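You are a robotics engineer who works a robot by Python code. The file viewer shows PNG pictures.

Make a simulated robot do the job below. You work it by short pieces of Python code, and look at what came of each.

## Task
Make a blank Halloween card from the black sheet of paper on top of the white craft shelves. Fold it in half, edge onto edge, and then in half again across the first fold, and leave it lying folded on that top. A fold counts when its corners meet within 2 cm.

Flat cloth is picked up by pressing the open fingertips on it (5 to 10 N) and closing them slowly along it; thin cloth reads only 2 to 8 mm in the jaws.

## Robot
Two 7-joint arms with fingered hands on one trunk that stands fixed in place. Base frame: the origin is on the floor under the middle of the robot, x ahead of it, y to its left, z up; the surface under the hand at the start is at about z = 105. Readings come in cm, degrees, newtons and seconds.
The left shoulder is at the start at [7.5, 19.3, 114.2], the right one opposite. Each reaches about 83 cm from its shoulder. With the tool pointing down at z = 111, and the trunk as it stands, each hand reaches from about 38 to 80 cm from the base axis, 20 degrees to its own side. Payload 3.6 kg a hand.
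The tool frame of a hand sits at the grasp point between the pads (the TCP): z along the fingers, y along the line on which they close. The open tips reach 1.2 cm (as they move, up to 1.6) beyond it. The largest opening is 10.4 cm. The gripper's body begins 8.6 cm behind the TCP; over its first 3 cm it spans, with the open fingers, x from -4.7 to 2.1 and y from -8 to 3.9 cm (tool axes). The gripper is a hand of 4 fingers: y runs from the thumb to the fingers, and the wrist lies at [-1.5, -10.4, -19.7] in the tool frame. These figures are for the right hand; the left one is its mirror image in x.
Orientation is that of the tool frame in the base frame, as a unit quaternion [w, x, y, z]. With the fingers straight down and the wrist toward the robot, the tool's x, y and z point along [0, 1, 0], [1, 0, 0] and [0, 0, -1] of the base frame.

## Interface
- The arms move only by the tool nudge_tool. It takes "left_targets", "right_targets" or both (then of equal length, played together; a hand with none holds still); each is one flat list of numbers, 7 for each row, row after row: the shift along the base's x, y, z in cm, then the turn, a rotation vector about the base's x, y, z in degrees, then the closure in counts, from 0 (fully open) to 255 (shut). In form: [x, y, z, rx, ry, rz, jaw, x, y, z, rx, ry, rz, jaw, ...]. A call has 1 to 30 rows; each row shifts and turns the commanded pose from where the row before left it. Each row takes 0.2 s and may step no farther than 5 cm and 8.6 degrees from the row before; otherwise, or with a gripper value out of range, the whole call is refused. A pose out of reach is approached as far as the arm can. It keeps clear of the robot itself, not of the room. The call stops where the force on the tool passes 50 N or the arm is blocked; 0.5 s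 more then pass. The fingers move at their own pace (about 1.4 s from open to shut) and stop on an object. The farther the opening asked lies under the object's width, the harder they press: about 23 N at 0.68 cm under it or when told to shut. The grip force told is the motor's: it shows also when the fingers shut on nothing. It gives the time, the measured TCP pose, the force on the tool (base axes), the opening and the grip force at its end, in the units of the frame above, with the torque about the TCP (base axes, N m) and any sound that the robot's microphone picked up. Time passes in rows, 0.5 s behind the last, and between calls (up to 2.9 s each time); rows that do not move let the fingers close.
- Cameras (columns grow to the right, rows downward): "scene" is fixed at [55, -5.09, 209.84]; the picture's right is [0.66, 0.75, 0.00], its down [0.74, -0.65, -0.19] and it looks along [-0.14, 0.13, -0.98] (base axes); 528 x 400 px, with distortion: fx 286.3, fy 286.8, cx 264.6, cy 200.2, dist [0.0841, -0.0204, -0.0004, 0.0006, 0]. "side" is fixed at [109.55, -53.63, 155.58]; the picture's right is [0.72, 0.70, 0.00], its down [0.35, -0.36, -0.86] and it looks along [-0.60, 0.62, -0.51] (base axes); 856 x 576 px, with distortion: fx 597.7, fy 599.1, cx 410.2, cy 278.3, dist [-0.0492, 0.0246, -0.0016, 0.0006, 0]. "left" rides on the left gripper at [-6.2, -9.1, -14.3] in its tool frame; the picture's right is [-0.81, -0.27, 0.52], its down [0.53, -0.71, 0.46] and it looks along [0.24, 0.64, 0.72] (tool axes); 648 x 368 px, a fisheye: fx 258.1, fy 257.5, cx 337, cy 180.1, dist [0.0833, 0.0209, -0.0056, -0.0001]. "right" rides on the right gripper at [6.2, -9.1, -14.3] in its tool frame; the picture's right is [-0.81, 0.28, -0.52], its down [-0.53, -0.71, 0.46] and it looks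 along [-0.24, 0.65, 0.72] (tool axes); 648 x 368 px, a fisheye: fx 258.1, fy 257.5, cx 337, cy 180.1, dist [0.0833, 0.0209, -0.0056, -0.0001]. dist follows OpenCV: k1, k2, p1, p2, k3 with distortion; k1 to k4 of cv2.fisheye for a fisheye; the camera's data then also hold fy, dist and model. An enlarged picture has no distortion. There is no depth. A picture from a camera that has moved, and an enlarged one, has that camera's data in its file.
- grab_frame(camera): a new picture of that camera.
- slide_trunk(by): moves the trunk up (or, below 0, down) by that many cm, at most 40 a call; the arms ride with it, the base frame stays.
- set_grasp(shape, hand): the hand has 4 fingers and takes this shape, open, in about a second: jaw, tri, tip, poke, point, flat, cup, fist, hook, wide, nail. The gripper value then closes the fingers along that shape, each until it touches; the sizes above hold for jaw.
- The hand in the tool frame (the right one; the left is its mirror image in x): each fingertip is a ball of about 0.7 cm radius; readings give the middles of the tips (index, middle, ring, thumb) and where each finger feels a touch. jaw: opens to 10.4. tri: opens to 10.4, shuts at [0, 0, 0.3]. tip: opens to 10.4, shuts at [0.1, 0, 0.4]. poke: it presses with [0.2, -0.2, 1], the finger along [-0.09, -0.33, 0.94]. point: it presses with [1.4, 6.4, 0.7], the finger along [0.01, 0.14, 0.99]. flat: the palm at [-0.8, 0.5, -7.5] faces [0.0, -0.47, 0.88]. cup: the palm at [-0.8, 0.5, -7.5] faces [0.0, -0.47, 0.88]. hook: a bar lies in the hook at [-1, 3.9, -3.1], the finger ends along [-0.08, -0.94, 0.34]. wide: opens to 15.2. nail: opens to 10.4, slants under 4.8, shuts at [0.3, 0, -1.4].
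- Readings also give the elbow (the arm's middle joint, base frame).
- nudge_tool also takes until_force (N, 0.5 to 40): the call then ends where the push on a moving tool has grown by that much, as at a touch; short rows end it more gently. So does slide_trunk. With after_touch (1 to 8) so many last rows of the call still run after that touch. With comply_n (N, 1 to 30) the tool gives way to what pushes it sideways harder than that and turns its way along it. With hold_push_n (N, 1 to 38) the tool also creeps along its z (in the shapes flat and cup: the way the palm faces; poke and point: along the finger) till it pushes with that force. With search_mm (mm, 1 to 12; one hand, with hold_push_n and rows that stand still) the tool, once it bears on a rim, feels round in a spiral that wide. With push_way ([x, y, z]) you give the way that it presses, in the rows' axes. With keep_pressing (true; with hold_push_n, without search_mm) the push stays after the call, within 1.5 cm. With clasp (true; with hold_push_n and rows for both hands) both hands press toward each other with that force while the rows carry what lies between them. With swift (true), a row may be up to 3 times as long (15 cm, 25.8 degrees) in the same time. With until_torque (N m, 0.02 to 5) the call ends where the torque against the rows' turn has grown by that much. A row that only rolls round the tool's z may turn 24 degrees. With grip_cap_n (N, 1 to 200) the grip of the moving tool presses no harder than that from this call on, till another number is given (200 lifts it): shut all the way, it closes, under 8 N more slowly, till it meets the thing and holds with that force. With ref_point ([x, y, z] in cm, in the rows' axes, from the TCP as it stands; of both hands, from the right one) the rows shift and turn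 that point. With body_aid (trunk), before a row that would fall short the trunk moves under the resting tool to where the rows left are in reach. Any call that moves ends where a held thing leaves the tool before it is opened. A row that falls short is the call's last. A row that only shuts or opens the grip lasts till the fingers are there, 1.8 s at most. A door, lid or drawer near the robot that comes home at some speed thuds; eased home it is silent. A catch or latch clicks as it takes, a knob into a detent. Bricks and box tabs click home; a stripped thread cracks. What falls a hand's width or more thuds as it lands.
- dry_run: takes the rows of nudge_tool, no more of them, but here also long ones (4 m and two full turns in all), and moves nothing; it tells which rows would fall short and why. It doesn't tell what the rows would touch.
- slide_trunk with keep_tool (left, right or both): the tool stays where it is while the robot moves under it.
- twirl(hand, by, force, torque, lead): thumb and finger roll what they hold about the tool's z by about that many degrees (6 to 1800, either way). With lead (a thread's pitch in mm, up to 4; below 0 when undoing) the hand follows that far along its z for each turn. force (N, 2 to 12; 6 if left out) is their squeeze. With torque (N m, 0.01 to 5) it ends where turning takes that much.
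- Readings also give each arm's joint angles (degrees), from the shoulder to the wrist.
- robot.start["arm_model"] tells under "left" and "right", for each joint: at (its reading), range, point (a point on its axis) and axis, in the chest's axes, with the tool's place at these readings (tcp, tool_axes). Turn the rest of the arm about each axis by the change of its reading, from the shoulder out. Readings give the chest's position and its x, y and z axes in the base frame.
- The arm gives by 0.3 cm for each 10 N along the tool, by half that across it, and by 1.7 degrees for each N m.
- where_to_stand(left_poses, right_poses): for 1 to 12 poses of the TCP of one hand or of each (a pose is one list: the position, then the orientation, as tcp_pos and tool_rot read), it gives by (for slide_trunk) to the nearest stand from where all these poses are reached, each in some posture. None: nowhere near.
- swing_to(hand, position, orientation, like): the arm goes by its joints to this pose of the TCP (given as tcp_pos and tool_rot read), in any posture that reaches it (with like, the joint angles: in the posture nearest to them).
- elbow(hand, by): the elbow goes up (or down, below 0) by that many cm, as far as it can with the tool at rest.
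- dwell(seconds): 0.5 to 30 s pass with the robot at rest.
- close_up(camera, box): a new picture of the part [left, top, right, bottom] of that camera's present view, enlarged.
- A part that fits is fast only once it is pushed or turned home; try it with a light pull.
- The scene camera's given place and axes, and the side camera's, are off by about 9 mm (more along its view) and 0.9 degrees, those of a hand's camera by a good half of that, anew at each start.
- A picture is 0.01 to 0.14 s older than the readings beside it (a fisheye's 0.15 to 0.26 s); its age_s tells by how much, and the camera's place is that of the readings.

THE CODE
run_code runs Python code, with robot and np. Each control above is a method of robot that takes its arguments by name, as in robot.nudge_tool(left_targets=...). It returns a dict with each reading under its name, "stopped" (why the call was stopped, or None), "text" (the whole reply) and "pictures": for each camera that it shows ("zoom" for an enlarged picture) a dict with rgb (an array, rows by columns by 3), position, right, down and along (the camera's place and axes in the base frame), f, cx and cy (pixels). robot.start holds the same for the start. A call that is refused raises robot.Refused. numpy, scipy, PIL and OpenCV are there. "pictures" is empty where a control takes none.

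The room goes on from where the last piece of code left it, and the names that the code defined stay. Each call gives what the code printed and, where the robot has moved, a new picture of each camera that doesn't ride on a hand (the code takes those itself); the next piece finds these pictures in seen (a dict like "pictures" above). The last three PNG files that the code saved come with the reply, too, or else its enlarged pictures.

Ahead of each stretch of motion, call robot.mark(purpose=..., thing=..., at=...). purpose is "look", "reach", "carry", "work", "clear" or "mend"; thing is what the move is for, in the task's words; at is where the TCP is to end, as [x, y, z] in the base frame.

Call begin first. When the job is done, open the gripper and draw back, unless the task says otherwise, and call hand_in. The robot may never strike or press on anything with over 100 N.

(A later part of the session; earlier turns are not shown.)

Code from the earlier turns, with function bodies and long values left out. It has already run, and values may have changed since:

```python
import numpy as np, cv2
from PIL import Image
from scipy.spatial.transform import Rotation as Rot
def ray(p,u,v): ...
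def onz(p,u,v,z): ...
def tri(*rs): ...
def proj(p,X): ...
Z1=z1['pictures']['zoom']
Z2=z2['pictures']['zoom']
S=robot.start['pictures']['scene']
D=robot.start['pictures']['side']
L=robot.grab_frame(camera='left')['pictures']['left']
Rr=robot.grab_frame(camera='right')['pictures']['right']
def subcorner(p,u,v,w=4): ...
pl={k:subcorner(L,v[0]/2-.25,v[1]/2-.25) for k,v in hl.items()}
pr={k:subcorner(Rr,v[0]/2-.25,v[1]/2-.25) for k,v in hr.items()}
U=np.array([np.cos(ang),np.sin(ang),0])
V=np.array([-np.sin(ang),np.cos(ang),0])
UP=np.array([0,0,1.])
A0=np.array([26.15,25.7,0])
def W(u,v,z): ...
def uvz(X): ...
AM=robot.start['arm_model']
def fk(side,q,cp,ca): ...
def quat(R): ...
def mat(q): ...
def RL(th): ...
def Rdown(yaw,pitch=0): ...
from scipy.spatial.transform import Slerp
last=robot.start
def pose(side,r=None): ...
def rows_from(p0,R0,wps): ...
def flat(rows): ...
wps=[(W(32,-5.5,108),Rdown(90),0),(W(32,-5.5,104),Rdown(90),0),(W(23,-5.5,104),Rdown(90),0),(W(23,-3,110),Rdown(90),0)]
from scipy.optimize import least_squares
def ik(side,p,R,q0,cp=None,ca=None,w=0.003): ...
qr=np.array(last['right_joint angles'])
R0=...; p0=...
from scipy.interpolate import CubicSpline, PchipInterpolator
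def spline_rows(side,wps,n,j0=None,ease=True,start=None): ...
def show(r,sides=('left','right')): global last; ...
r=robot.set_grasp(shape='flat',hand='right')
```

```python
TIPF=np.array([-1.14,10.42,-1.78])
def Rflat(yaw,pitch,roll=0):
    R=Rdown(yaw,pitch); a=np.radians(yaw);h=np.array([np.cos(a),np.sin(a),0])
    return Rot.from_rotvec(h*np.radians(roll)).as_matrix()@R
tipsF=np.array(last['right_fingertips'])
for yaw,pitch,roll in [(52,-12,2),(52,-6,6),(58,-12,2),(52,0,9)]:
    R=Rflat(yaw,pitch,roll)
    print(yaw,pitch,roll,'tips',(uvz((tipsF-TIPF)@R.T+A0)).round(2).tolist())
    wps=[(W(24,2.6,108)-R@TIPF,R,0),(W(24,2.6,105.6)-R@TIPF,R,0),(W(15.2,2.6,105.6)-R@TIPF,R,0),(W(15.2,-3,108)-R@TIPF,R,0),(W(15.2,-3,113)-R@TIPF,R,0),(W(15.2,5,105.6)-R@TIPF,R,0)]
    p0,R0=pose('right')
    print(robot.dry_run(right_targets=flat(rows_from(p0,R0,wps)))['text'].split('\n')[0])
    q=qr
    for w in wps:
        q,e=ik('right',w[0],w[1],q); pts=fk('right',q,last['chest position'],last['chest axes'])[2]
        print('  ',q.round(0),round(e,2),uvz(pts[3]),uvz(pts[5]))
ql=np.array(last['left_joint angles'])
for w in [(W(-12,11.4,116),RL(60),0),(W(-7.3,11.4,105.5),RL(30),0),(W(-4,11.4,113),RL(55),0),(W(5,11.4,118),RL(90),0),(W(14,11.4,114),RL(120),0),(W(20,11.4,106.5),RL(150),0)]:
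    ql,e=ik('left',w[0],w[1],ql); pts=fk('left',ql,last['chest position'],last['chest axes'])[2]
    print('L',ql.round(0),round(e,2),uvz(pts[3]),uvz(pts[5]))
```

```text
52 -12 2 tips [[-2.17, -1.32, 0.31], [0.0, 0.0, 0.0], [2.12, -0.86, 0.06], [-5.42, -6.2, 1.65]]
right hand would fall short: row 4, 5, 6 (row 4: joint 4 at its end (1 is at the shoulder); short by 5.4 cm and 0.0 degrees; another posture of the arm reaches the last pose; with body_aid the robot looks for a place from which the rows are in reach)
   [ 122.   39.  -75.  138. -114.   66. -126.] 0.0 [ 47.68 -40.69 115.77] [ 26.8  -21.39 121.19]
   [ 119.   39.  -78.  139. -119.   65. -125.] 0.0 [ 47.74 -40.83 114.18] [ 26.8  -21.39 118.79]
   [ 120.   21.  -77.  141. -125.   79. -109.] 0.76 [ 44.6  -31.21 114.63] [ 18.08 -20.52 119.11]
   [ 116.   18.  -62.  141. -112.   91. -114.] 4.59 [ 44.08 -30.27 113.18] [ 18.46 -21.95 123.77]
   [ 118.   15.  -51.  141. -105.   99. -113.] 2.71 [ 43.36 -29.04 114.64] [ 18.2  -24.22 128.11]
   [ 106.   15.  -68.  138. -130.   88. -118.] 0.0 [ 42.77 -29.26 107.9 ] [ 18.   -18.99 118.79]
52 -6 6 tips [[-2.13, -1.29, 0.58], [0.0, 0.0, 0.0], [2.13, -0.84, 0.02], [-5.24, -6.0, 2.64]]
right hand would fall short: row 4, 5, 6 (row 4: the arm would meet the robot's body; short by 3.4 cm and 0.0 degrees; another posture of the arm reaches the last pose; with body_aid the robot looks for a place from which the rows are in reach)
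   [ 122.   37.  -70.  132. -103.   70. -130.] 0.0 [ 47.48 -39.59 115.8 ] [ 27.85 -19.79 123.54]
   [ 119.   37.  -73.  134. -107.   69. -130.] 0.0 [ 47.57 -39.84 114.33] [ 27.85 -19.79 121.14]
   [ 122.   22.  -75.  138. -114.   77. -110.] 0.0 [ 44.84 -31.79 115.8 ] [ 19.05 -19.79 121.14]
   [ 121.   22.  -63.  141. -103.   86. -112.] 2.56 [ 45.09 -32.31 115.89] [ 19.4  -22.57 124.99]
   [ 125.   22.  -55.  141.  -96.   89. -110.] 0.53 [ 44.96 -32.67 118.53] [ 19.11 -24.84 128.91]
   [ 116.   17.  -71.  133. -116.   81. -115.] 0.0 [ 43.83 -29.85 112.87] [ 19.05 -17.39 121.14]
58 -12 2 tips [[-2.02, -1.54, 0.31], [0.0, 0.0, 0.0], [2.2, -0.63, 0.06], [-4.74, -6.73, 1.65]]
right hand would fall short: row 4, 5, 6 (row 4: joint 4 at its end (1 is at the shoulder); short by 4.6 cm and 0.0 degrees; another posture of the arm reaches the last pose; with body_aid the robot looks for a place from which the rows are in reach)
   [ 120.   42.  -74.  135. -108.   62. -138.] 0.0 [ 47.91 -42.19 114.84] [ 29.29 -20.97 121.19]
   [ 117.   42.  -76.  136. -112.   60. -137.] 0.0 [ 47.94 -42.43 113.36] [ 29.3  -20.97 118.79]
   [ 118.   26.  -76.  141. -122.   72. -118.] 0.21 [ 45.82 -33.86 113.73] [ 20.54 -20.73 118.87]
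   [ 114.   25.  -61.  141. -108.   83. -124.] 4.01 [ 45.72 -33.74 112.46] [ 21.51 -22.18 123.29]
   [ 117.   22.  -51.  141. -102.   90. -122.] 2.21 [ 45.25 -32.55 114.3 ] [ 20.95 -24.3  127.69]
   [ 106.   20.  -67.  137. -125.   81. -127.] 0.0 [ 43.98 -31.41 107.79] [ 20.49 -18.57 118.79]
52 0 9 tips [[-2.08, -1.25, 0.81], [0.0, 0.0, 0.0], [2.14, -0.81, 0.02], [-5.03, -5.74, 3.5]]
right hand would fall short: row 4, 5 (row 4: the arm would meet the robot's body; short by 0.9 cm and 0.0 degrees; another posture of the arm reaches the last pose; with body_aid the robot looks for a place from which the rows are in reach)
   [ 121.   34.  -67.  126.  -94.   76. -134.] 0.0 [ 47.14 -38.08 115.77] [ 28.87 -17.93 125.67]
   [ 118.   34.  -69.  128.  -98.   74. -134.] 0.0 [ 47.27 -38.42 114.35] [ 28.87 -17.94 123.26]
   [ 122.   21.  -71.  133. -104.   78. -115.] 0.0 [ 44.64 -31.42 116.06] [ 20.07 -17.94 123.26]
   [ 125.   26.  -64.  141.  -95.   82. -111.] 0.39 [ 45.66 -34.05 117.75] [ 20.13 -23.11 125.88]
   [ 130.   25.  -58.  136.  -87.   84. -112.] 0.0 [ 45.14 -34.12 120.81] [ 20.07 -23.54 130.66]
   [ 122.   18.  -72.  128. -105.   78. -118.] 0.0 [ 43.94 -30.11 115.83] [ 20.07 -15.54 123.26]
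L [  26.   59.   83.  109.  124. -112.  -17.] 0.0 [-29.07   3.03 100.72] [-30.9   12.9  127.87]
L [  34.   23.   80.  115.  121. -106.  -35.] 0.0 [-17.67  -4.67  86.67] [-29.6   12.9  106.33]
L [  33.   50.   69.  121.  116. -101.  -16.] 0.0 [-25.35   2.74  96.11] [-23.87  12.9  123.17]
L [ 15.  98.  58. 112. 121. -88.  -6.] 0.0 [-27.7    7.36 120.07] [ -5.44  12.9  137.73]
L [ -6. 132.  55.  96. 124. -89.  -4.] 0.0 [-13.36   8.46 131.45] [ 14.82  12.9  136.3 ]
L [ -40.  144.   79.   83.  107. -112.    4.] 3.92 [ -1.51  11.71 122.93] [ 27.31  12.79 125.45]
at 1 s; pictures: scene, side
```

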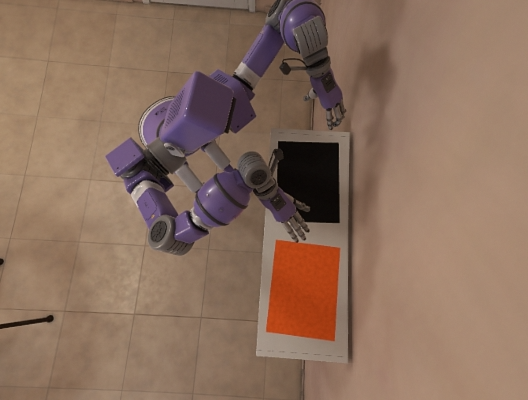

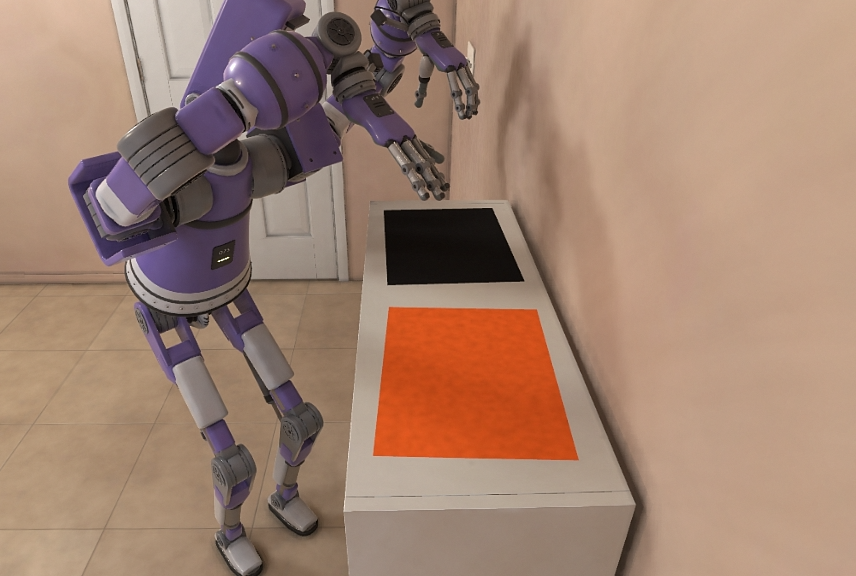

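```python
def margin(side,q):
    rg=np.array(AM[side]['range']); m=np.minimum(q-rg[:,0],rg[:,1]-q); return int(m.min()),int(m.argmin()+1)
def ikc(side,p,R,q0,cp,ca):
    rg=np.array(AM[side]['range'])
    def f(q):
        pp,RR,_,_=fk(side,q,cp,ca)
        m=np.minimum(q-rg[:,0],rg[:,1]-q)
        return np.r_[pp-p,30*Rot.from_matrix(RR@R.T).as_rotvec(),0.0005*(q-q0),0.004*np.maximum(0,35-m)]
    s=least_squares(f,np.clip(q0,rg[:,0]+1.1,rg[:,1]-1.1),bounds=(rg[:,0]+1,rg[:,1]-1))
    return s.x,np.linalg.norm(s.fun[:6])
ca0=last['chest axes']
for name,cp,ca in [('now',[5.81,0,115.1],ca0),('+8',[5.81,0,123.1],ca0),('+15',[5.81,0,130.1],ca0),('+15 upright',[0,0,130.1],np.eye(3))]:
    print(name)
    ql=np.array(last['left_joint angles'])
    for w in [(W(-12,11.4,116),RL(60),0),(W(-7.3,11.4,105.5),RL(30),0),(W(-4,11.4,113),RL(55),0),(W(5,11.4,118),RL(90),0),(W(14,11.4,114),RL(120),0),(W(20,11.4,106.5),RL(150),0)]:
        ql,e=ikc('left',w[0],w[1],ql,cp,ca); pts=fk('left',ql,cp,ca)[2]
        print('  L',ql.round(0),margin('left',ql),round(e,2),uvz(pts[3]))
    R=Rflat(52,-8,4);q=qr
    for w in [(W(24,2.6,105.6)-R@TIPF,R,0),(W(15.2,2.6,105.6)-R@TIPF,R,0),(W(15.2,-2,108)-R@TIPF,R,0),(W(15.2,5,105.6)-R@TIPF,R,0)]:
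        q,e=ikc('right',w[0],w[1],q,cp,ca); pts=fk('right',q,cp,ca)[2]
        print('  R',q.round(0),margin('right',q),round(e,2),uvz(pts[3]))
```

```text
now
  L [-20.  58. 104. 109. 137. -93. -33.] (22, 6) 0.0 [-36.59  -4.57 105.5 ]
  L [  7.  29.  74. 115. 135. -85. -51.] (29, 4) 0.0 [-28.15 -10.9   89.91]
  L [ -5.  55.  84. 121. 129. -80. -29.] (23, 4) 0.0 [-34.16  -3.12 101.38]
  L [ 28.  99.  43. 112. 123. -86.  -8.] (28, 6) 0.0 [-28.22   6.66 121.  ]
  L [ -7. 131.  57.  96. 123. -90.  -3.] (15, 2) 0.0 [-13.32   8.71 131.01]
  L [ -41.  146.   81.   80.  106. -114.    3.] (1, 6) 2.93 [ -0.31  11.44 122.58]
  R [ 121.   38.  -76.  136. -111.   67. -128.] (8, 4) 0.0 [ 47.66 -40.24 115.09]
  R [ 123.   21.  -77.  140. -118.   77. -108.] (4, 4) 0.0 [ 44.8  -31.78 116.48]
  R [ 120.   22.  -65.  143. -109.   86. -110.] (1, 4) 1.75 [ 44.96 -31.96 115.54]
  R [ 118.   18.  -74.  135. -120.   80. -113.] (9, 4) 0.0 [ 43.94 -29.99 113.66]
+8
  L [143. 134. -83. 114. 142. -80. -55.] (13, 2) 0.0 [-39.24 -11.57 114.86]
  L [ 153.  143. -122.  109.  160.  -70.  -93.] (3, 2) 0.0 [-37.23 -14.97 108.09]
  L [142. 132. -95. 124. 142. -61. -58.] (15, 2) 0.0 [-39.03 -10.38 115.06]
  L [135.  92. -72. 122. 114. -81.  -8.] (22, 4) 0.0 [-29.7    6.41 123.34]
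  L [143.  58. -93. 105. 105. -95.   6.] (19, 6) 0.0 [-13.28  12.87 129.37]
  L [ 141.   26. -119.   75.  113. -100.   -1.] (15, 6) 0.0 [  3.63   9.77 130.97]
  R [ 115.   39.  -89.  137. -128.   60. -124.] (6, 4) 0.0 [ 47.7  -40.89 119.81]
  R [ 116.   22.  -91.  141. -136.   72. -105.] (2, 4) 0.0 [ 44.97 -32.06 120.08]
  R [  97.   19.  -68.  143. -128.   92. -121.] (1, 4) 3.27 [ 42.78 -31.93 111.2 ]
  R [ 110.   20.  -86.  136. -135.   75. -111.] (7, 4) 0.0 [ 44.1  -31.07 117.15]
+15
  L [140. 138. -95. 115. 141. -75. -67.] (8, 2) 0.0 [-39.51 -13.98 121.47]
  L [ 157.  143. -133.  100.  159.  -73. -104.] (3, 2) 0.0 [-36.18 -14.42 113.26]
  L [ 140.  134. -108.  122.  142.  -56.  -72.] (13, 2) 0.0 [-39.19 -11.6  121.64]
  L [135.  98. -85. 128. 108. -70. -12.] (16, 4) 0.0 [-31.71   4.55 128.91]
  L [138.  60. -99. 110. 100. -86.   6.] (28, 6) 0.0 [-14.04  13.2  134.21]
  L [ 133.   25. -119.   75.  108.  -94.    1.] (21, 6) 0.0 [  4.36  10.4  134.07]
  R [  93.   39.  -81.  134. -140.   62. -133.] (9, 4) 0.0 [ 45.71 -42.49 117.41]
  R [  99.   24.  -93.  139. -151.   73. -113.] (5, 4) 0.0 [ 43.82 -34.19 118.09]
  R [  78.   23.  -72.  143. -147.   88. -132.] (1, 4) 2.67 [ 39.93 -37.21 109.71]
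  R [ 100.   21.  -93.  134. -149.   71. -114.] (10, 4) 0.0 [ 43.29 -32.76 118.42]
+15 upright
  L [-34.  44.  72. 112. 120. -87. -50.] (27, 6) 0.0 [-37.34 -10.89 112.69]
  L [-24.  26.  51.  96. 131. -83. -83.] (31, 6) 0.0 [-30.92 -15.97 104.65]
  L [-30.  43.  56. 117. 115. -73. -51.] (26, 4) 0.0 [-35.66 -10.46 110.82]
  L [-31.  91.  45. 119. 106. -66. -14.] (25, 4) 0.0 [-32.2    3.91 131.34]
  L [-50. 136.  43.  96. 118. -65.  -7.] (10, 2) 0.0 [-12.53   7.07 143.77]
  L [-65. 146.  49.  87. 112. -80.  -2.] (1, 1) 9.09 [ -5.32   7.56 139.84]
  R [  74.   38.  -92.  123. -134.   49. -134.] (21, 4) 0.0 [ 42.86 -44.63 122.93]
  R [  68.   26.  -90.  129. -146.   64. -122.] (14, 4) 0.0 [ 40.3  -39.36 119.09]
  R [  65.   32.  -84.  140. -145.   71. -123.] (4, 4) 0.0 [ 41.01 -42.62 118.44]
  R [  70.   23.  -91.  124. -144.   62. -122.] (19, 5) 0.0 [ 39.89 -37.45 120.03]
at 1 s; pictures: none, as the robot has not moved
```

```python
RH=Rflat(52,-3,8)
pr1=W(24.5,3.0,107.6)-RH@TIPF
rr=spline_rows('right',[(pr1,RH,0)],16)
lr=spline_rows('left',[(W(-8,11.6,117),Rot.from_matrix(RL(35)).as_matrix() if False else Slerp([0,1],Rot.from_matrix([pose('left')[1],RL(35)]))(0.55).as_matrix(),40),(W(-11,11.5,107.5),RL(35),90)],16,j0=0)
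d=robot.dry_run(left_targets=flat(lr),right_targets=flat(rr));print(d['text'])
if d['text'].startswith('every row'):
    robot.mark(purpose='reach',thing='black sheet of paper',at=[float(x) for x in pr1-2*UP])
    r=robot.nudge_tool(left_targets=flat(lr),right_targets=flat(rr));show(r)
    if r['stopped'] is None:
        r=robot.nudge_tool(right_targets=flat([[0,0,-0.4,0,0,0,0]]*3+[[0,0,-0.2,0,0,0,0]]*12),until_force=3);show(r)
```

```text
every row is in reach
left fingertips at the last pose, as now bent (base frame): [[28.1, 38.7, 112.1], [29.4, 39.9, 112.1], [30.3, 41.3, 112.4], [23.5, 43.8, 102.6]]
right fingertips at the last pose, as now bent (base frame): [[43.8, 11.8, 108.3], [46.1, 11.4, 107.7], [47.2, 9.3, 107.6], [38.4, 10.4, 110.8]]
t 4.6 stopped None
left tcp uvz [-10.99  11.41 107.35] F [-0.2, 0.5, -0.2] T [0.0, -0.02, -0.01] gap 7.08 grip 0.0 q [25.1, 32.0, 83.6, 111.2, 126.2, -104.3, -34.6] elbow [-23.31  -4.58  89.4 ]
   tips [[-8.4, 10.89, 110.48], [-8.34, 12.54, 110.53], [-8.58, 14.1, 110.79], [-13.1, 11.38, 103.77]]
right tcp uvz [ 23.8   -7.46 105.34] F [0.3, -0.6, -0.2] T [0.02, -0.04, 0.02] gap 0.0 grip 0.0 q [122.1, 35.8, -70.6, 128.7, -98.2, 70.8, -133.1] elbow [ 47.55 -39.29 116.01]
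   tips [[22.35, 1.73, 108.12], [24.26, 3.07, 107.69], [26.51, 2.4, 107.76], [20.0, -2.43, 110.82]]
  | left joints allow a turn about the tool's z of: [130.0, -220.0]
  | right joints allow a turn about the tool's z of: [330.0, -20.0]
  | chest position: [5.82, 0.05, 115.09]
t 7.5 stopped stopped in row 12 (right hand): the force on the tool changed by as much as was asked; the commanded pose now lies on the row's line, as far along as the tool got
left tcp uvz [-10.97  11.39 107.34] F [0.2, -0.8, 0.3] T [0.01, 0.01, 0.01] gap 7.08 grip 0.0 q [25.1, 32.0, 83.6, 111.3, 126.1, -104.3, -34.6] elbow [-23.31  -4.58  89.4 ]
   tips [[-8.33, 10.76, 110.48], [-8.3, 12.51, 110.51], [-8.54, 14.08, 110.76], [-13.09, 11.35, 103.77]]
right tcp uvz [ 23.85  -7.6  103.2 ] F [-0.6, -0.4, 1.2] T [0.17, -0.14, 0.02] gap 0.0 grip 0.0 q [119.1, 36.7, -72.3, 130.7, -102.8, 69.2, -132.5] elbow [ 47.69 -39.43 114.61]
   tips [[22.39, 1.57, 106.07], [24.42, 3.05, 105.71], [26.56, 2.23, 105.73], [20.03, -2.62, 108.72]]
  | right joints allow a turn about the tool's z of: [330.0, -20.0]
  | chest position: [5.79, 0.04, 115.09]
  | stopped in row 12 (right hand): the force on the tool changed by as much as was asked; the commanded pose now lies on the row's line, as far along as the tool got
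at 7 s; pictures: scene, side
```

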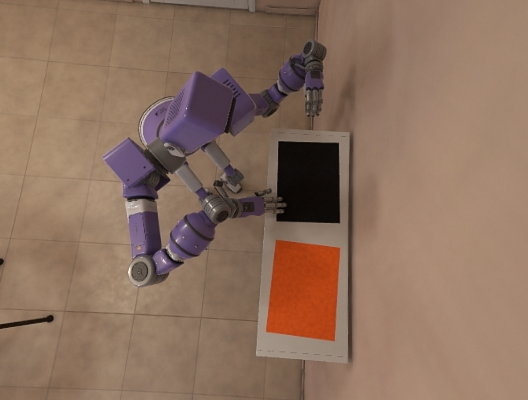

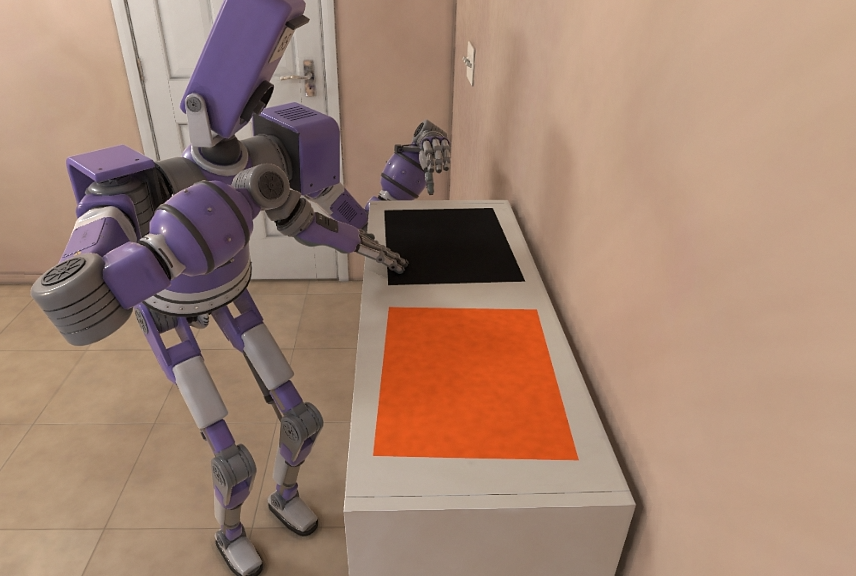

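```python
def look(*cams,scale=2):
    out={}
    for c in cams:
        p=robot.grab_frame(camera=c)['pictures'][c]; out[c]=p
        im=p['rgb'].astype(float)/255
        Image.fromarray((255*im**0.6).astype(np.uint8)).resize((int(p['rgb'].shape[1]*scale),int(p['rgb'].shape[0]*scale)),Image.LANCZOS).save(c+'.png')
    return out
def zoom(c,box,name=None,g=0.6):
    p=robot.close_up(camera=c,box=box)['pictures']['zoom']
    Image.fromarray((255*(p['rgb']/255.)**g).astype(np.uint8)).save((name or c+'_z')+'.png'); return p
robot.mark(purpose='work',thing='black sheet of paper',at=[float(x) for x in pose('right')[0]-8.8*U])
rows=[[0,0,0,0,0,0,0]]*3+[list(-s*U)+[0,0,0,0] for s in (0.3,0.6,0.8,0.8,0.8,0.7,0.4)]
r=robot.nudge_tool(right_targets=flat(rows),hold_push_n=4,push_way=[0,0,-1]);show(r,['right'])
P=look('left');Zs=zoom('side',[340,160,560,310]);Zc=zoom('scene',[240,105,380,245])
```

```text
t 10.0 stopped None
right tcp uvz [ 19.48  -7.46 103.1 ] F [0.8, -0.2, 3.5] T [0.33, -0.32, -0.1] gap 0.0 grip 0.0 q [120.3, 30.2, -73.1, 133.9, -106.8, 72.0, -122.3] elbow [ 46.82 -36.11 115.24]
   tips [[18.12, 1.67, 106.05], [19.99, 3.15, 105.72], [22.4, 2.34, 105.64], [15.73, -2.46, 108.65]]
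  | right_touch: [-, [-1.1, 10.59, -1.44], -, -]
  | right joints allow a turn about the tool's z of: [330.0, -30.0]
  | chest position: [5.81, 0.04, 115.09]
at 10 s; pictures: scene, side, left.png, side_z.png, scene_z.png
```

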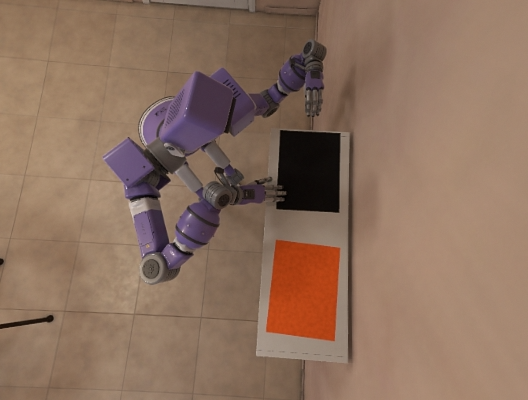

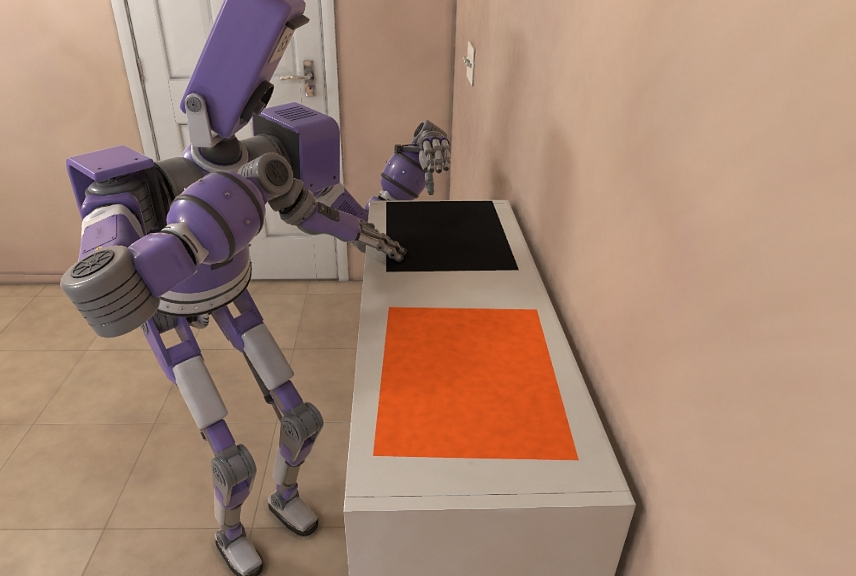

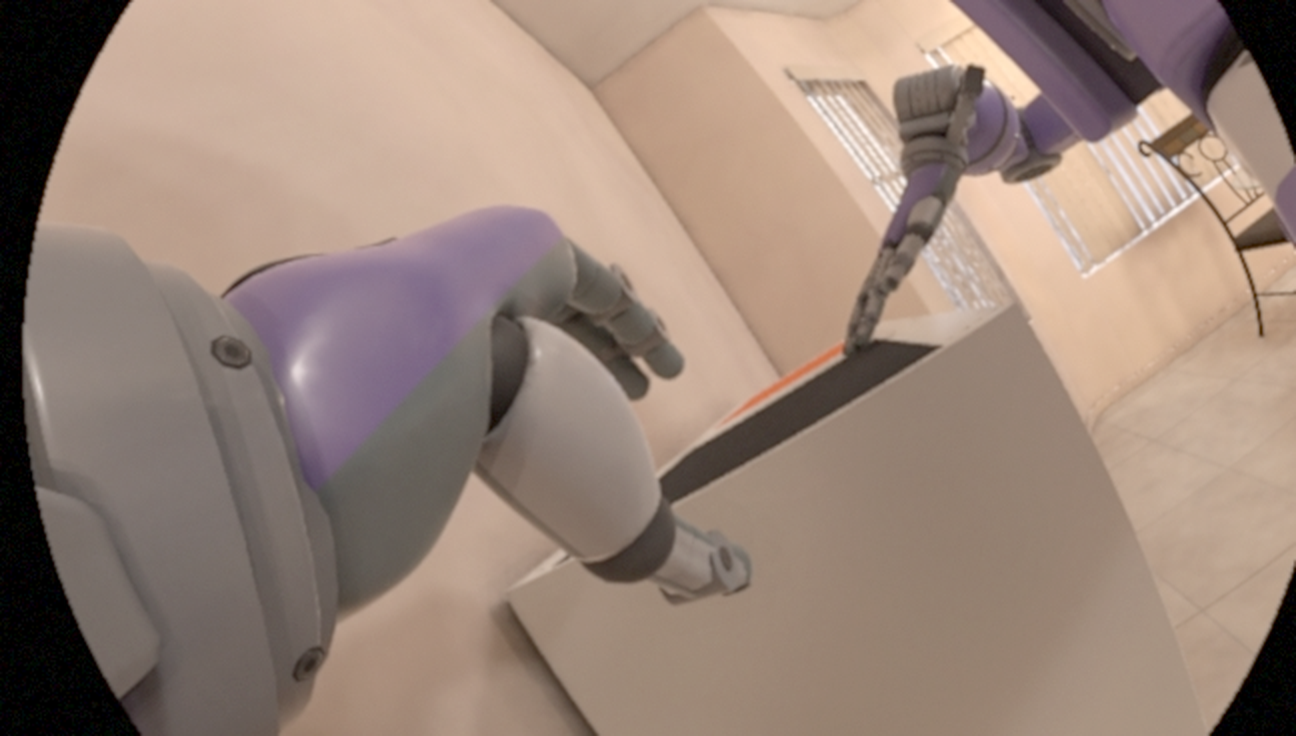

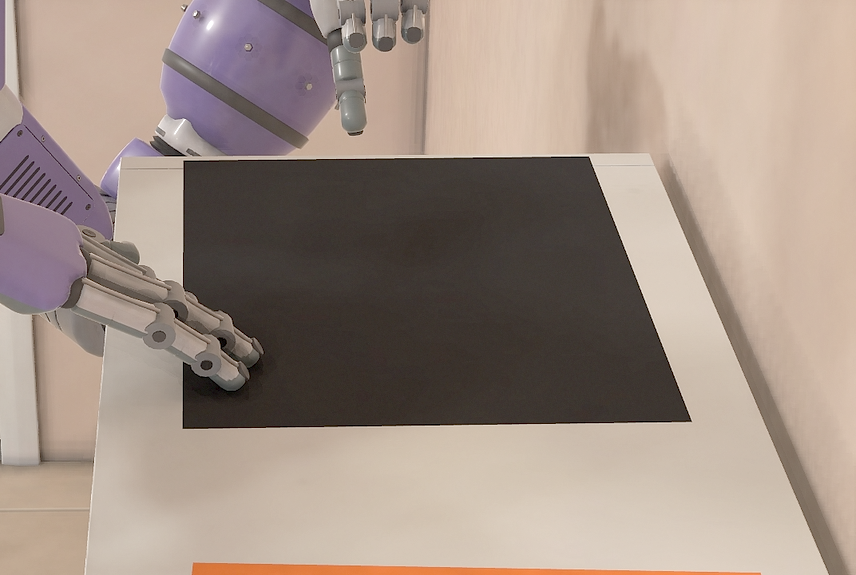

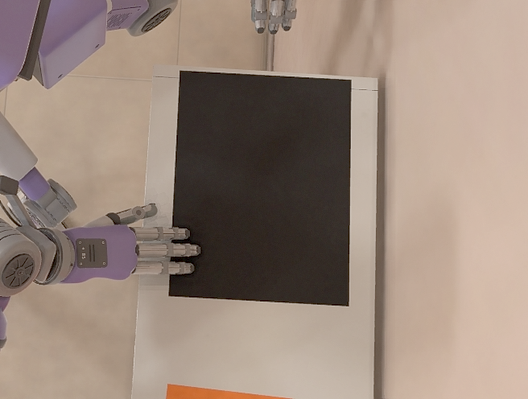

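```python
rows=[list(-s*U)+[0,0,0,0] for s in (0.3,0.6,0.8,0.8,0.8,0.7,0.4)]+[[0]*7]
r=robot.nudge_tool(right_targets=flat(rows),hold_push_n=4,push_way=[0,0,-1],keep_pressing=True);show(r,['right'])
P=look('left');Zs2=zoom('side',[340,160,560,310]);Zc2=zoom('scene',[240,95,380,235])
```

```text
t 12.2 stopped None
right tcp uvz [ 15.04  -7.48 103.22] F [0.9, -0.3, 4.0] T [0.3, -0.29, -0.06] gap 0.0 grip 0.0 q [122.0, 22.5, -74.0, 135.7, -110.1, 75.4, -112.8] elbow [ 45.32 -32.39 115.86]
   tips [[13.64, 1.48, 106.13], [15.53, 3.07, 105.68], [17.97, 2.31, 105.78], [11.3, -2.5, 108.78]]
  | right_still pressing with: 4
  | right_touch: [-, [-1.07, 10.49, -1.35], -, -]
  | right joints allow a turn about the tool's z of: [320.0, -40.0]
  | chest position: [5.81, 0.04, 115.09]
at 12 s; pictures: scene, side, left.png, side_z.png, scene_z.png
```

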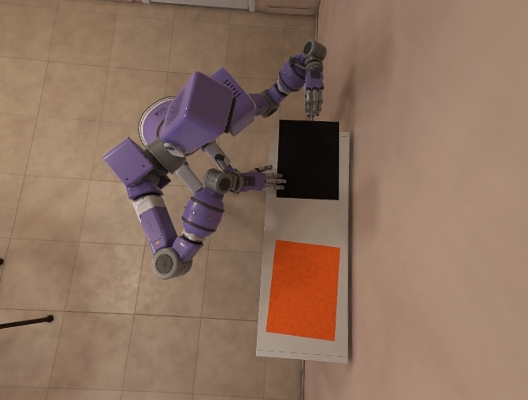

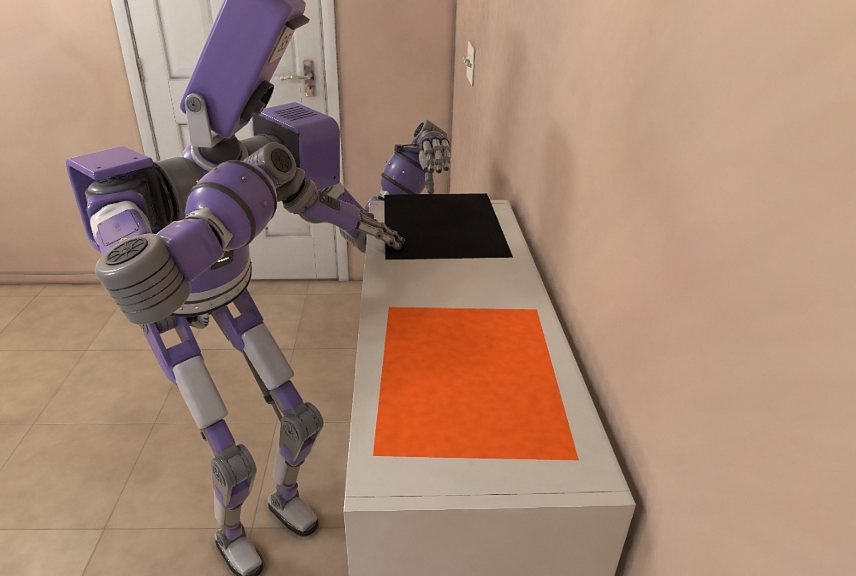

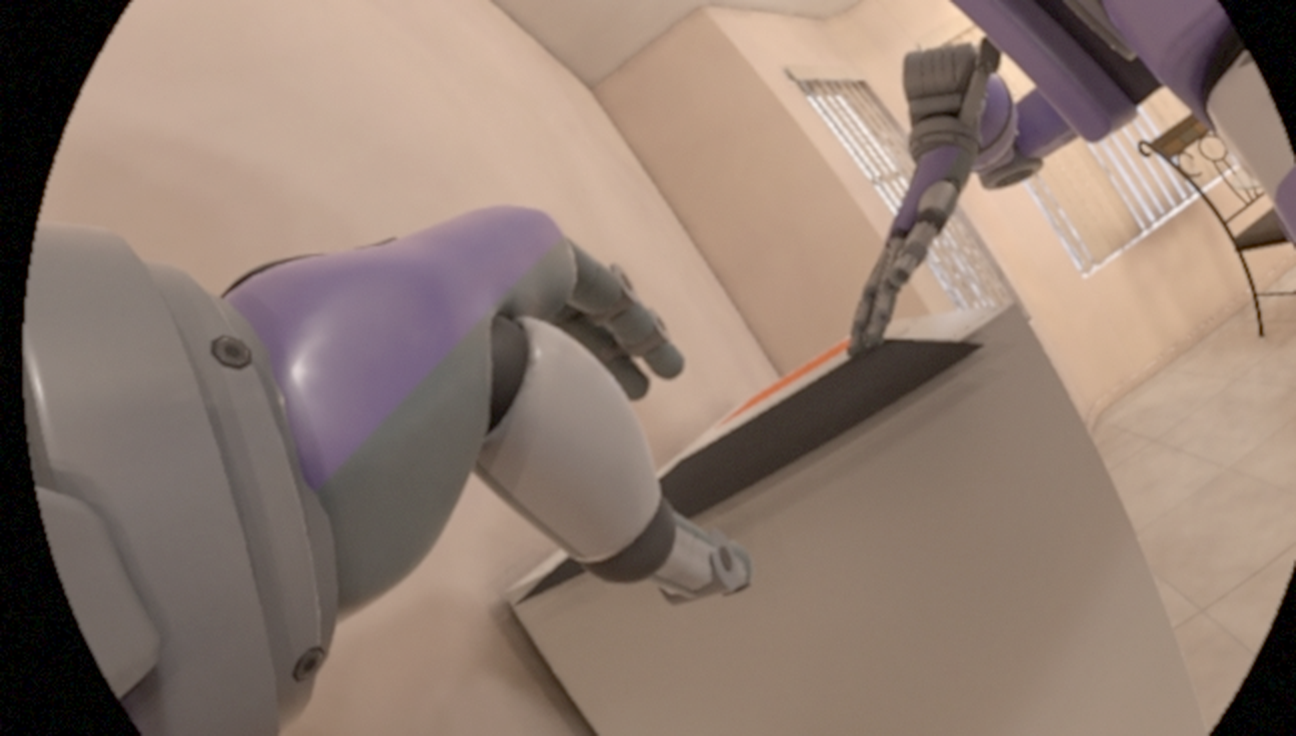

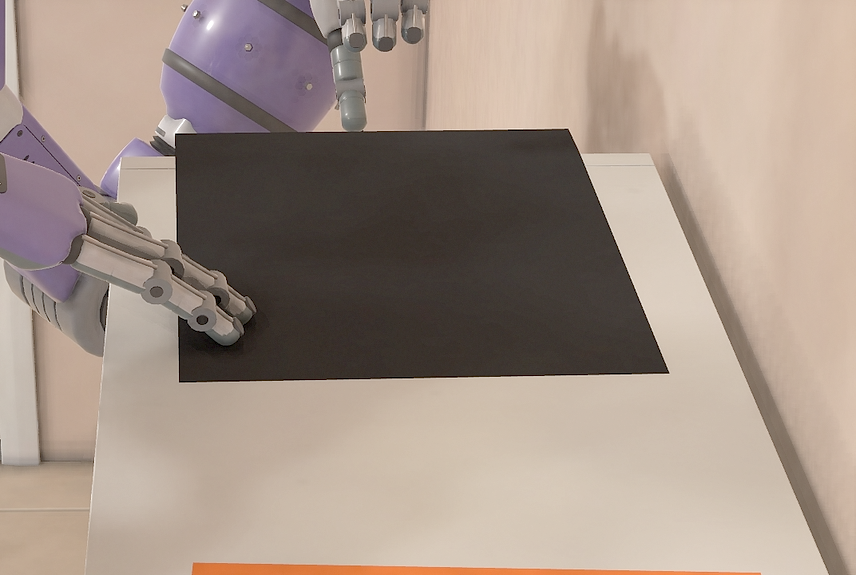

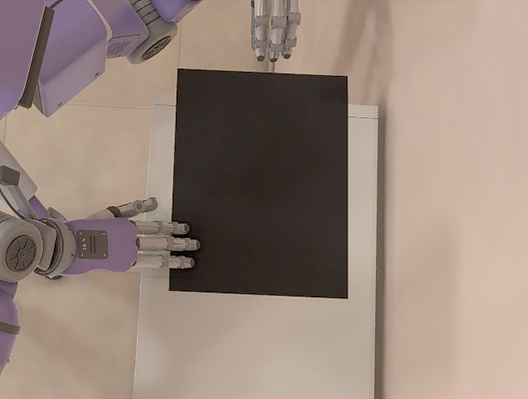

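```python
def tipsW(side,r=None):
    r=r or last; p,R=pose(side,r); return np.array(r[side+'_fingertips'])@R.T+p
def corr(p,x):
    # x: shift (cm) and turn (deg) in the camera's own axes
    M=np.stack([p['right'],p['down'],p['along']],1); q=dict(p)
    M2=M@Rot.from_rotvec(np.radians(x[3:6])).as_matrix()
    q['position']=np.array(p['position'])+M@x[:3]; q['right'],q['down'],q['along']=M2.T
    return q
obs=[]  # cam, pic, name or fixed point, uv, sigma px
def add(cam,p,key,uv,s=1.0,sub=True):
    obs.append((cam,p,key,np.array(subcorner(p,*uv) if sub else uv,float),s))
for k,uv in {'A':(158.5,69.5),'B':(360,75),'C':(364,342.5)}.items(): add('scene',Z1,k,uv)
for k,uv in {'A':(136.5,125),'B':(579.5,116),'C':(711,414.5),'D':(152,430),'oD':(158,518),'oC':(761,529)}.items(): add('side',Z2,k,uv,1.5)
for k,uv in {'oD':(276,239.5),'oC':(340,248),'oE':(335,341),'oF':(266.5,332)}.items(): add('scene',S,k,uv,0.7)
for k,uv in {'oE':(578,460),'oF':(373,456)}.items(): add('side',D,k,uv,0.7)
for k in pl: add('left',L,k,pl[k],0.7,False)
for k in pr: add('right',Rr,k,pr[k],0.7,False)
for k,uv in {'C2':(348,298),'D2':(169,291),'fA':(177.5,68.5),'fB':(348,76)}.items(): add('scene',Zc2,k,uv)
for k,uv in {'C2':(669,373),'D2':(179.5,381.5),'fA':(175.5,133.5),'fB':(569,128.5)}.items(): add('side',Zs2,k,uv,1.5)
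add('left',P['left'],'fA',(983/2,345/2),1,False);add('left',P['left'],'fB',(515/2,604/2),1,False)
tl=tipsW('left');tr=tipsW('right')
for X,uv in [(tl[0],(354,40)),(tl[1],(385,40)),(tl[2],(413,31)),(tl[3],(353,121)),(tr[2],(231,335)),(tr[1],(245,310))]: add('side',Zs2,X,uv,3,False)
for X,uv in [(tl[0],(258,55)),(tl[1],(274,56)),(tl[2],(289,52)),(tr[0],(184,228)),(tr[1],(195,244)),(tr[2],(189,263))]: add('scene',Zc2,X,uv,1.5,False)
cams=['scene','side','left','right']
def solve():
    names=sorted({o[2] for o in obs if isinstance(o[2],str)})
    X0=[]
    for n in names:
        o=[o for o in obs if isinstance(o[2],str) and o[2]==n][0]; X0.append(onz(o[1],*o[3],105))
    def f(x):
        c={k:x[6*i:6*i+6] for i,k in enumerate(cams)}; X=dict(zip(names,x[24:].reshape(-1,3))); res=[]
        for cam,p,key,uv,s in obs:
            res+=list((proj(corr(p,c[cam]),X[key] if isinstance(key,str) else key)[0]-uv)/s)
        for k in cams: res+=list(c[k]/(np.array([.6,.6,1,.6,.6,.6])*(1 if k in('scene','side') else .55)))
        for n in names:
            if not n.startswith('f'): res.append((X[n][2]-105.02)/0.03)
        return np.array(res)
    s=least_squares(f,np.r_[np.zeros(24),np.ravel(X0)])
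    return {k:s.x[6*i:6*i+6] for i,k in enumerate(cams)},dict(zip(names,s.x[24:].reshape(-1,3))),s
CAL,PT,s=solve()
print(CAL,np.sqrt(np.mean(s.fun**2)))
for k,v in PT.items(): print(k,uvz(v))
print(s.fun[:2*len(obs)].reshape(-1,2).round(1).tolist())
for uv in [(120,155),(650,153)]: print('shelf corner',uvz(onz(corr(Zs2,CAL['side']),*uv,105)))
for uv in [(153,94),(379,106),(134,390),(375,390)]: print('shelf',uvz(onz(corr(Zc2,CAL['scene']),*uv,105)))
```

```text
{'scene': array([-0.26,  0.08,  1.03, -0.47, -0.33, -0.08]), 'side': array([-0.12, -0.21, -0.11,  0.18,  0.58,  0.28]), 'left': array([-0.28,  0.19, -0.01, -0.04,  0.2 ,  0.29]), 'right': array([ 0.06,  0.24,  0.5 , -0.16,  0.05, -0.07])} 0.4354283104323523
A [ -0.15   0.03 105.02]
B [  0.01  23.01 105.02]
C [ 30.52  22.86 105.01]
C2 [ 22.08  22.71 105.02]
D [ 30.31  -0.09 105.01]
D2 [ 21.57  -0.23 105.02]
fA [ -9.23   0.39 104.72]
fB [ -8.6   23.33 104.73]
oC [ 39.19  22.75 105.03]
oD [ 36.96  -0.1  105.02]
oE [ 69.49  19.93 105.02]
oF [ 67.34  -2.95 105.02]
[[-0.2, 0.6], [0.2, 0.2], [0.2, -0.2], [-0.3, 0.2], [0.2, -0.3], [-0.0, -0.3], [0.3, -0.3], [-0.0, 0.2], [-0.1, 0.4], [-0.0, -0.3], [0.3, -0.1], [0.4, 0.2], [-0.3, -0.5], [-0.1, -0.0], [0.1, 0.3], [-0.6, 0.4], [0.4, 0.3], [-0.1, -0.2], [0.2, -0.3], [0.4, -0.0], [0.1, 0.3], [0.3, 0.2], [0.2, 0.2], [-0.2, -0.3], [-0.2, 0.0], [0.2, 0.2], [-0.1, -0.1], [0.3, -0.4], [0.1, -0.1], [-0.1, -0.2], [0.1, 0.1], [-0.2, 0.5], [-0.0, 0.2], [-0.2, -0.2], [-0.1, -0.1], [0.5, 0.2], [0.4, -0.1], [0.1, 0.8], [0.9, -0.5], [-0.5, -1.5], [-0.7, -0.3], [1.4, 0.1], [-0.1, -0.3], [-1.7, 0.8], [-0.7, 0.3], [-0.0, -0.1], [-0.2, -0.7]]
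shelf corner [ -5.59  -2.79 105.  ]
shelf corner [ -3.98  27.24 105.  ]
shelf [ -5.19  -2.79 105.  ]
shelf [ -4.22  27.4  105.  ]
shelf [ 34.41  -4.27 105.  ]
shelf [ 33.61  25.89 105.  ]
at 12 s; pictures: none, as the robot has not moved
```

```python
def rz(d): return Rot.from_rotvec([0,0,np.radians(d)]).as_matrix()
Q1=rz(-1.25);U1=Q1@U;V1=Q1@V
E0=W(-8.72,11.85,0)
def W1(a,b,z): return E0+a*U1+b*V1+z*UP   # a from the sheet's left edge, b from its middle line
def ab1(X):
    X=np.array(X)-E0; return np.stack([X@U1,X@V1,X@UP],-1)
def RL1(th): return Q1@RL(th)
w=[(W1(-0.3,-0.15,106.4),RL1(30),90),(W1(3.3,-0.15,106.3),RL1(28),90)]
lr=spline_rows('left',w,7,j0=90)
robot.mark(purpose='reach',thing='left edge of the black sheet',at=[float(x) for x in W1(1.6,-0.15,106.5)])
r=robot.nudge_tool(left_targets=flat(lr));show(r)
P=look('left');zoom('left',[280,130,500,330]);zoom('side',[370,130,510,230])
```

```text
t 14.1 stopped None
left tcp uvz [ -5.38  11.54 106.43] F [-0.3, 0.5, -1.0] T [-0.01, -0.01, 0.03] gap 7.08 grip 0.1 q [26.6, 24.9, 74.5, 115.7, 125.0, -95.6, -39.6] elbow [-20.56  -6.29  87.02]
   tips [[-3.17, 10.84, 109.88], [-3.1, 12.59, 109.91], [-3.33, 14.15, 110.14], [-7.04, 11.57, 102.62]]
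right tcp uvz [ 15.1   -7.56 103.17] F [0.3, -0.2, 3.8] T [0.29, -0.25, -0.06] gap 0.0 grip 0.2 q [122.1, 22.2, -73.9, 135.6, -109.9, 75.5, -112.9] elbow [ 44.73 -32.28 115.88]
   tips [[13.68, 1.4, 106.04], [15.79, 2.98, 105.75], [18.0, 2.24, 105.7], [11.34, -2.57, 108.71]]
  | right_still pressing with: 4
  | right_touch: [-, [-1.17, 10.6, -1.26], -, -]
  | left joints allow a turn about the tool's z of: [140.0, -80.0]
  | chest position: [5.59, -0.04, 115.18]
at 14 s; pictures: scene, side, left.png, left_z.png, side_z.png
```

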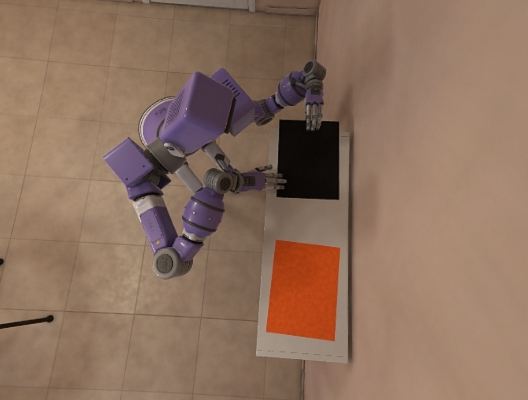

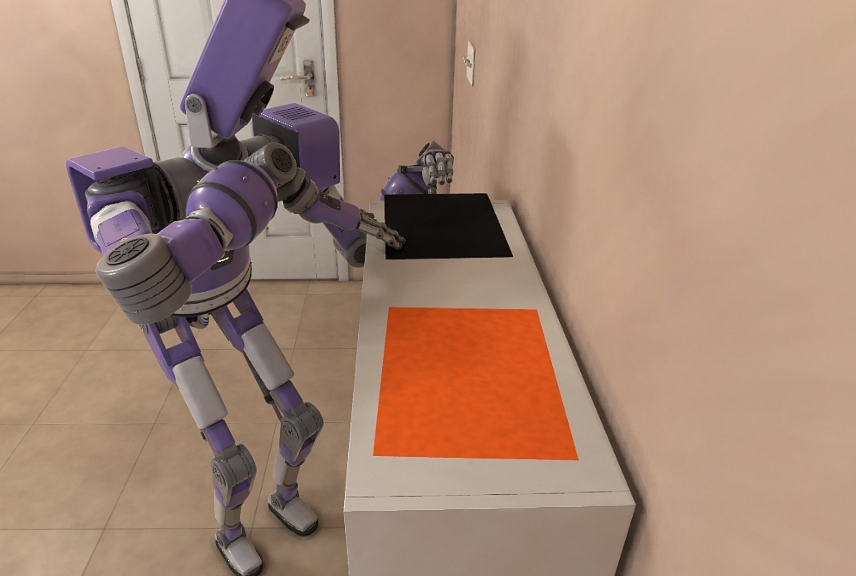

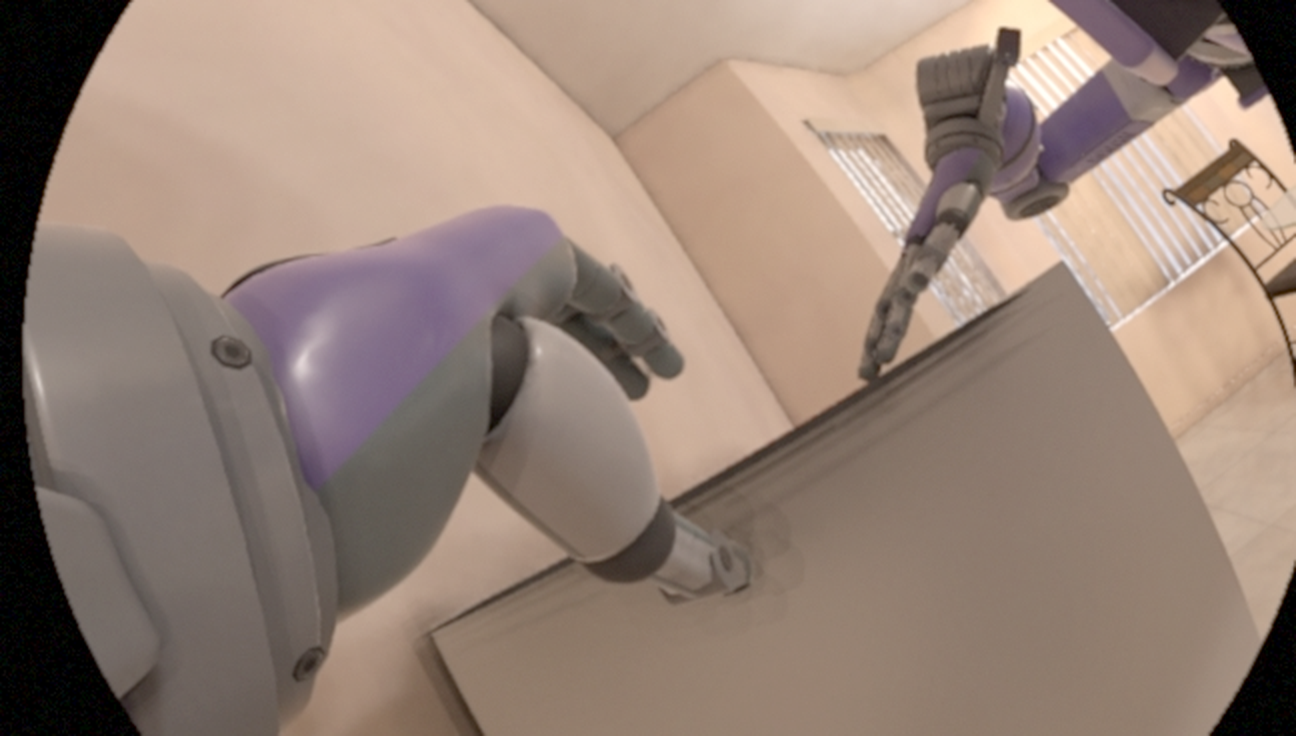

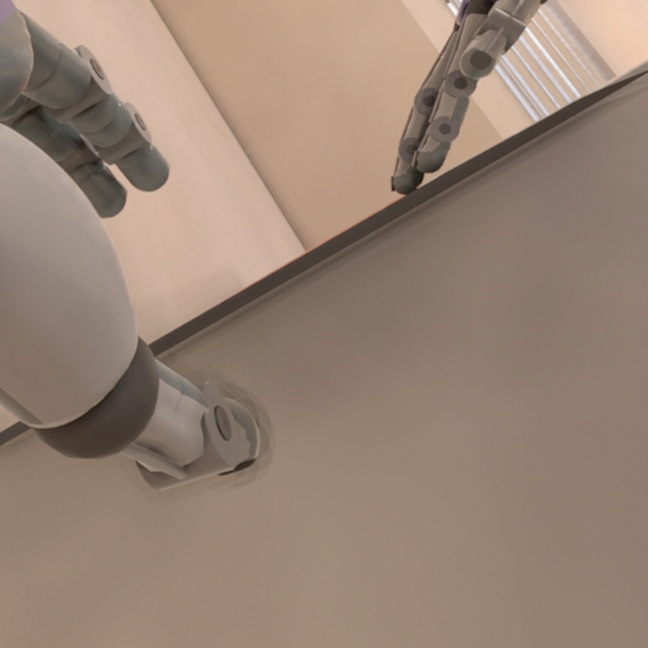

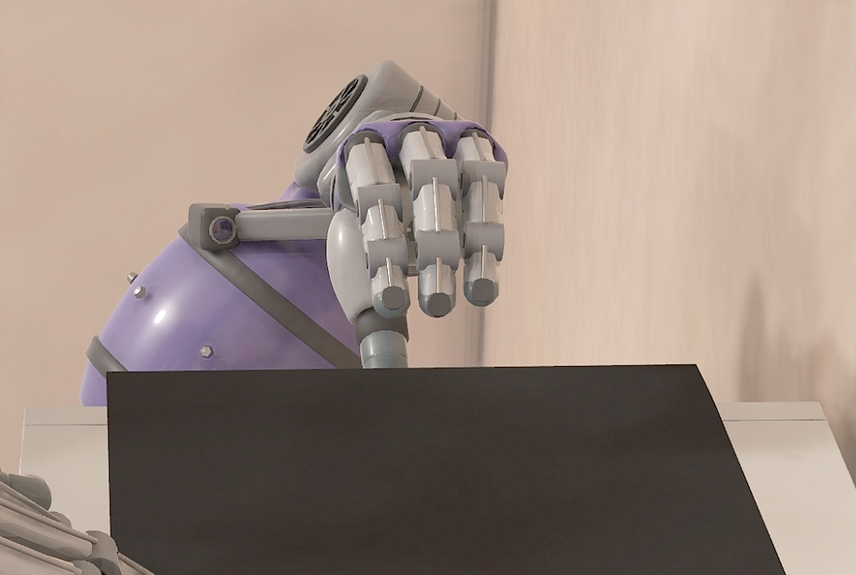

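```python
js=[110,130,150,170,190,210,230,255,255,255]
sh=[0.2,0.25,0.25,0.25,0.25,0.25,0.2,0.05,0,0]
rows=[list(-s*U1+0.06*s*UP)+[0,0,0,j] for s,j in zip(sh,js)]
r=robot.nudge_tool(left_targets=flat(rows),grip_cap_n=12);show(r)
P=look('left');zoom('left',[280,130,500,330]);zoom('side',[370,130,510,230])
```

```text
t 17.2 stopped None
left tcp uvz [ -7.13  11.83 106.49] F [0.5, -0.8, 1.3] T [0.0, -0.03, -0.01] gap 0.0 grip 12.4 q [25.8, 26.2, 76.8, 113.5, 126.7, -97.3, -39.8] elbow [-21.45  -5.97  87.2 ]
   tips [[-6.53, 11.21, 106.74], [-6.7, 12.92, 106.51], [-7.06, 14.57, 106.43], [-7.17, 11.88, 105.64]]
right tcp uvz [ 15.1   -7.52 103.18] F [0.6, 0.5, 4.1] T [0.31, -0.3, 0.0] gap 0.0 grip 0.1 q [122.1, 22.3, -73.9, 135.6, -110.0, 75.5, -112.9] elbow [ 44.73 -32.28 115.88]
   tips [[13.62, 1.63, 106.02], [15.56, 3.05, 105.61], [17.96, 2.29, 105.73], [11.32, -2.55, 108.73]]
  | left_mean force: [-0.09, 0.04, 0.26]
  | right_mean force: [0.86, 0.1, 4.12]
  | right_still pressing with: 4
  | right_touch: [-, [-1.15, 10.54, -1.35], -, -]
  | left joints allow a turn about the tool's z of: [130.0, -220.0]
  | chest position: [5.61, -0.03, 115.18]
at 18 s; pictures: scene, side, left.png, left_z.png, side_z.png
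```

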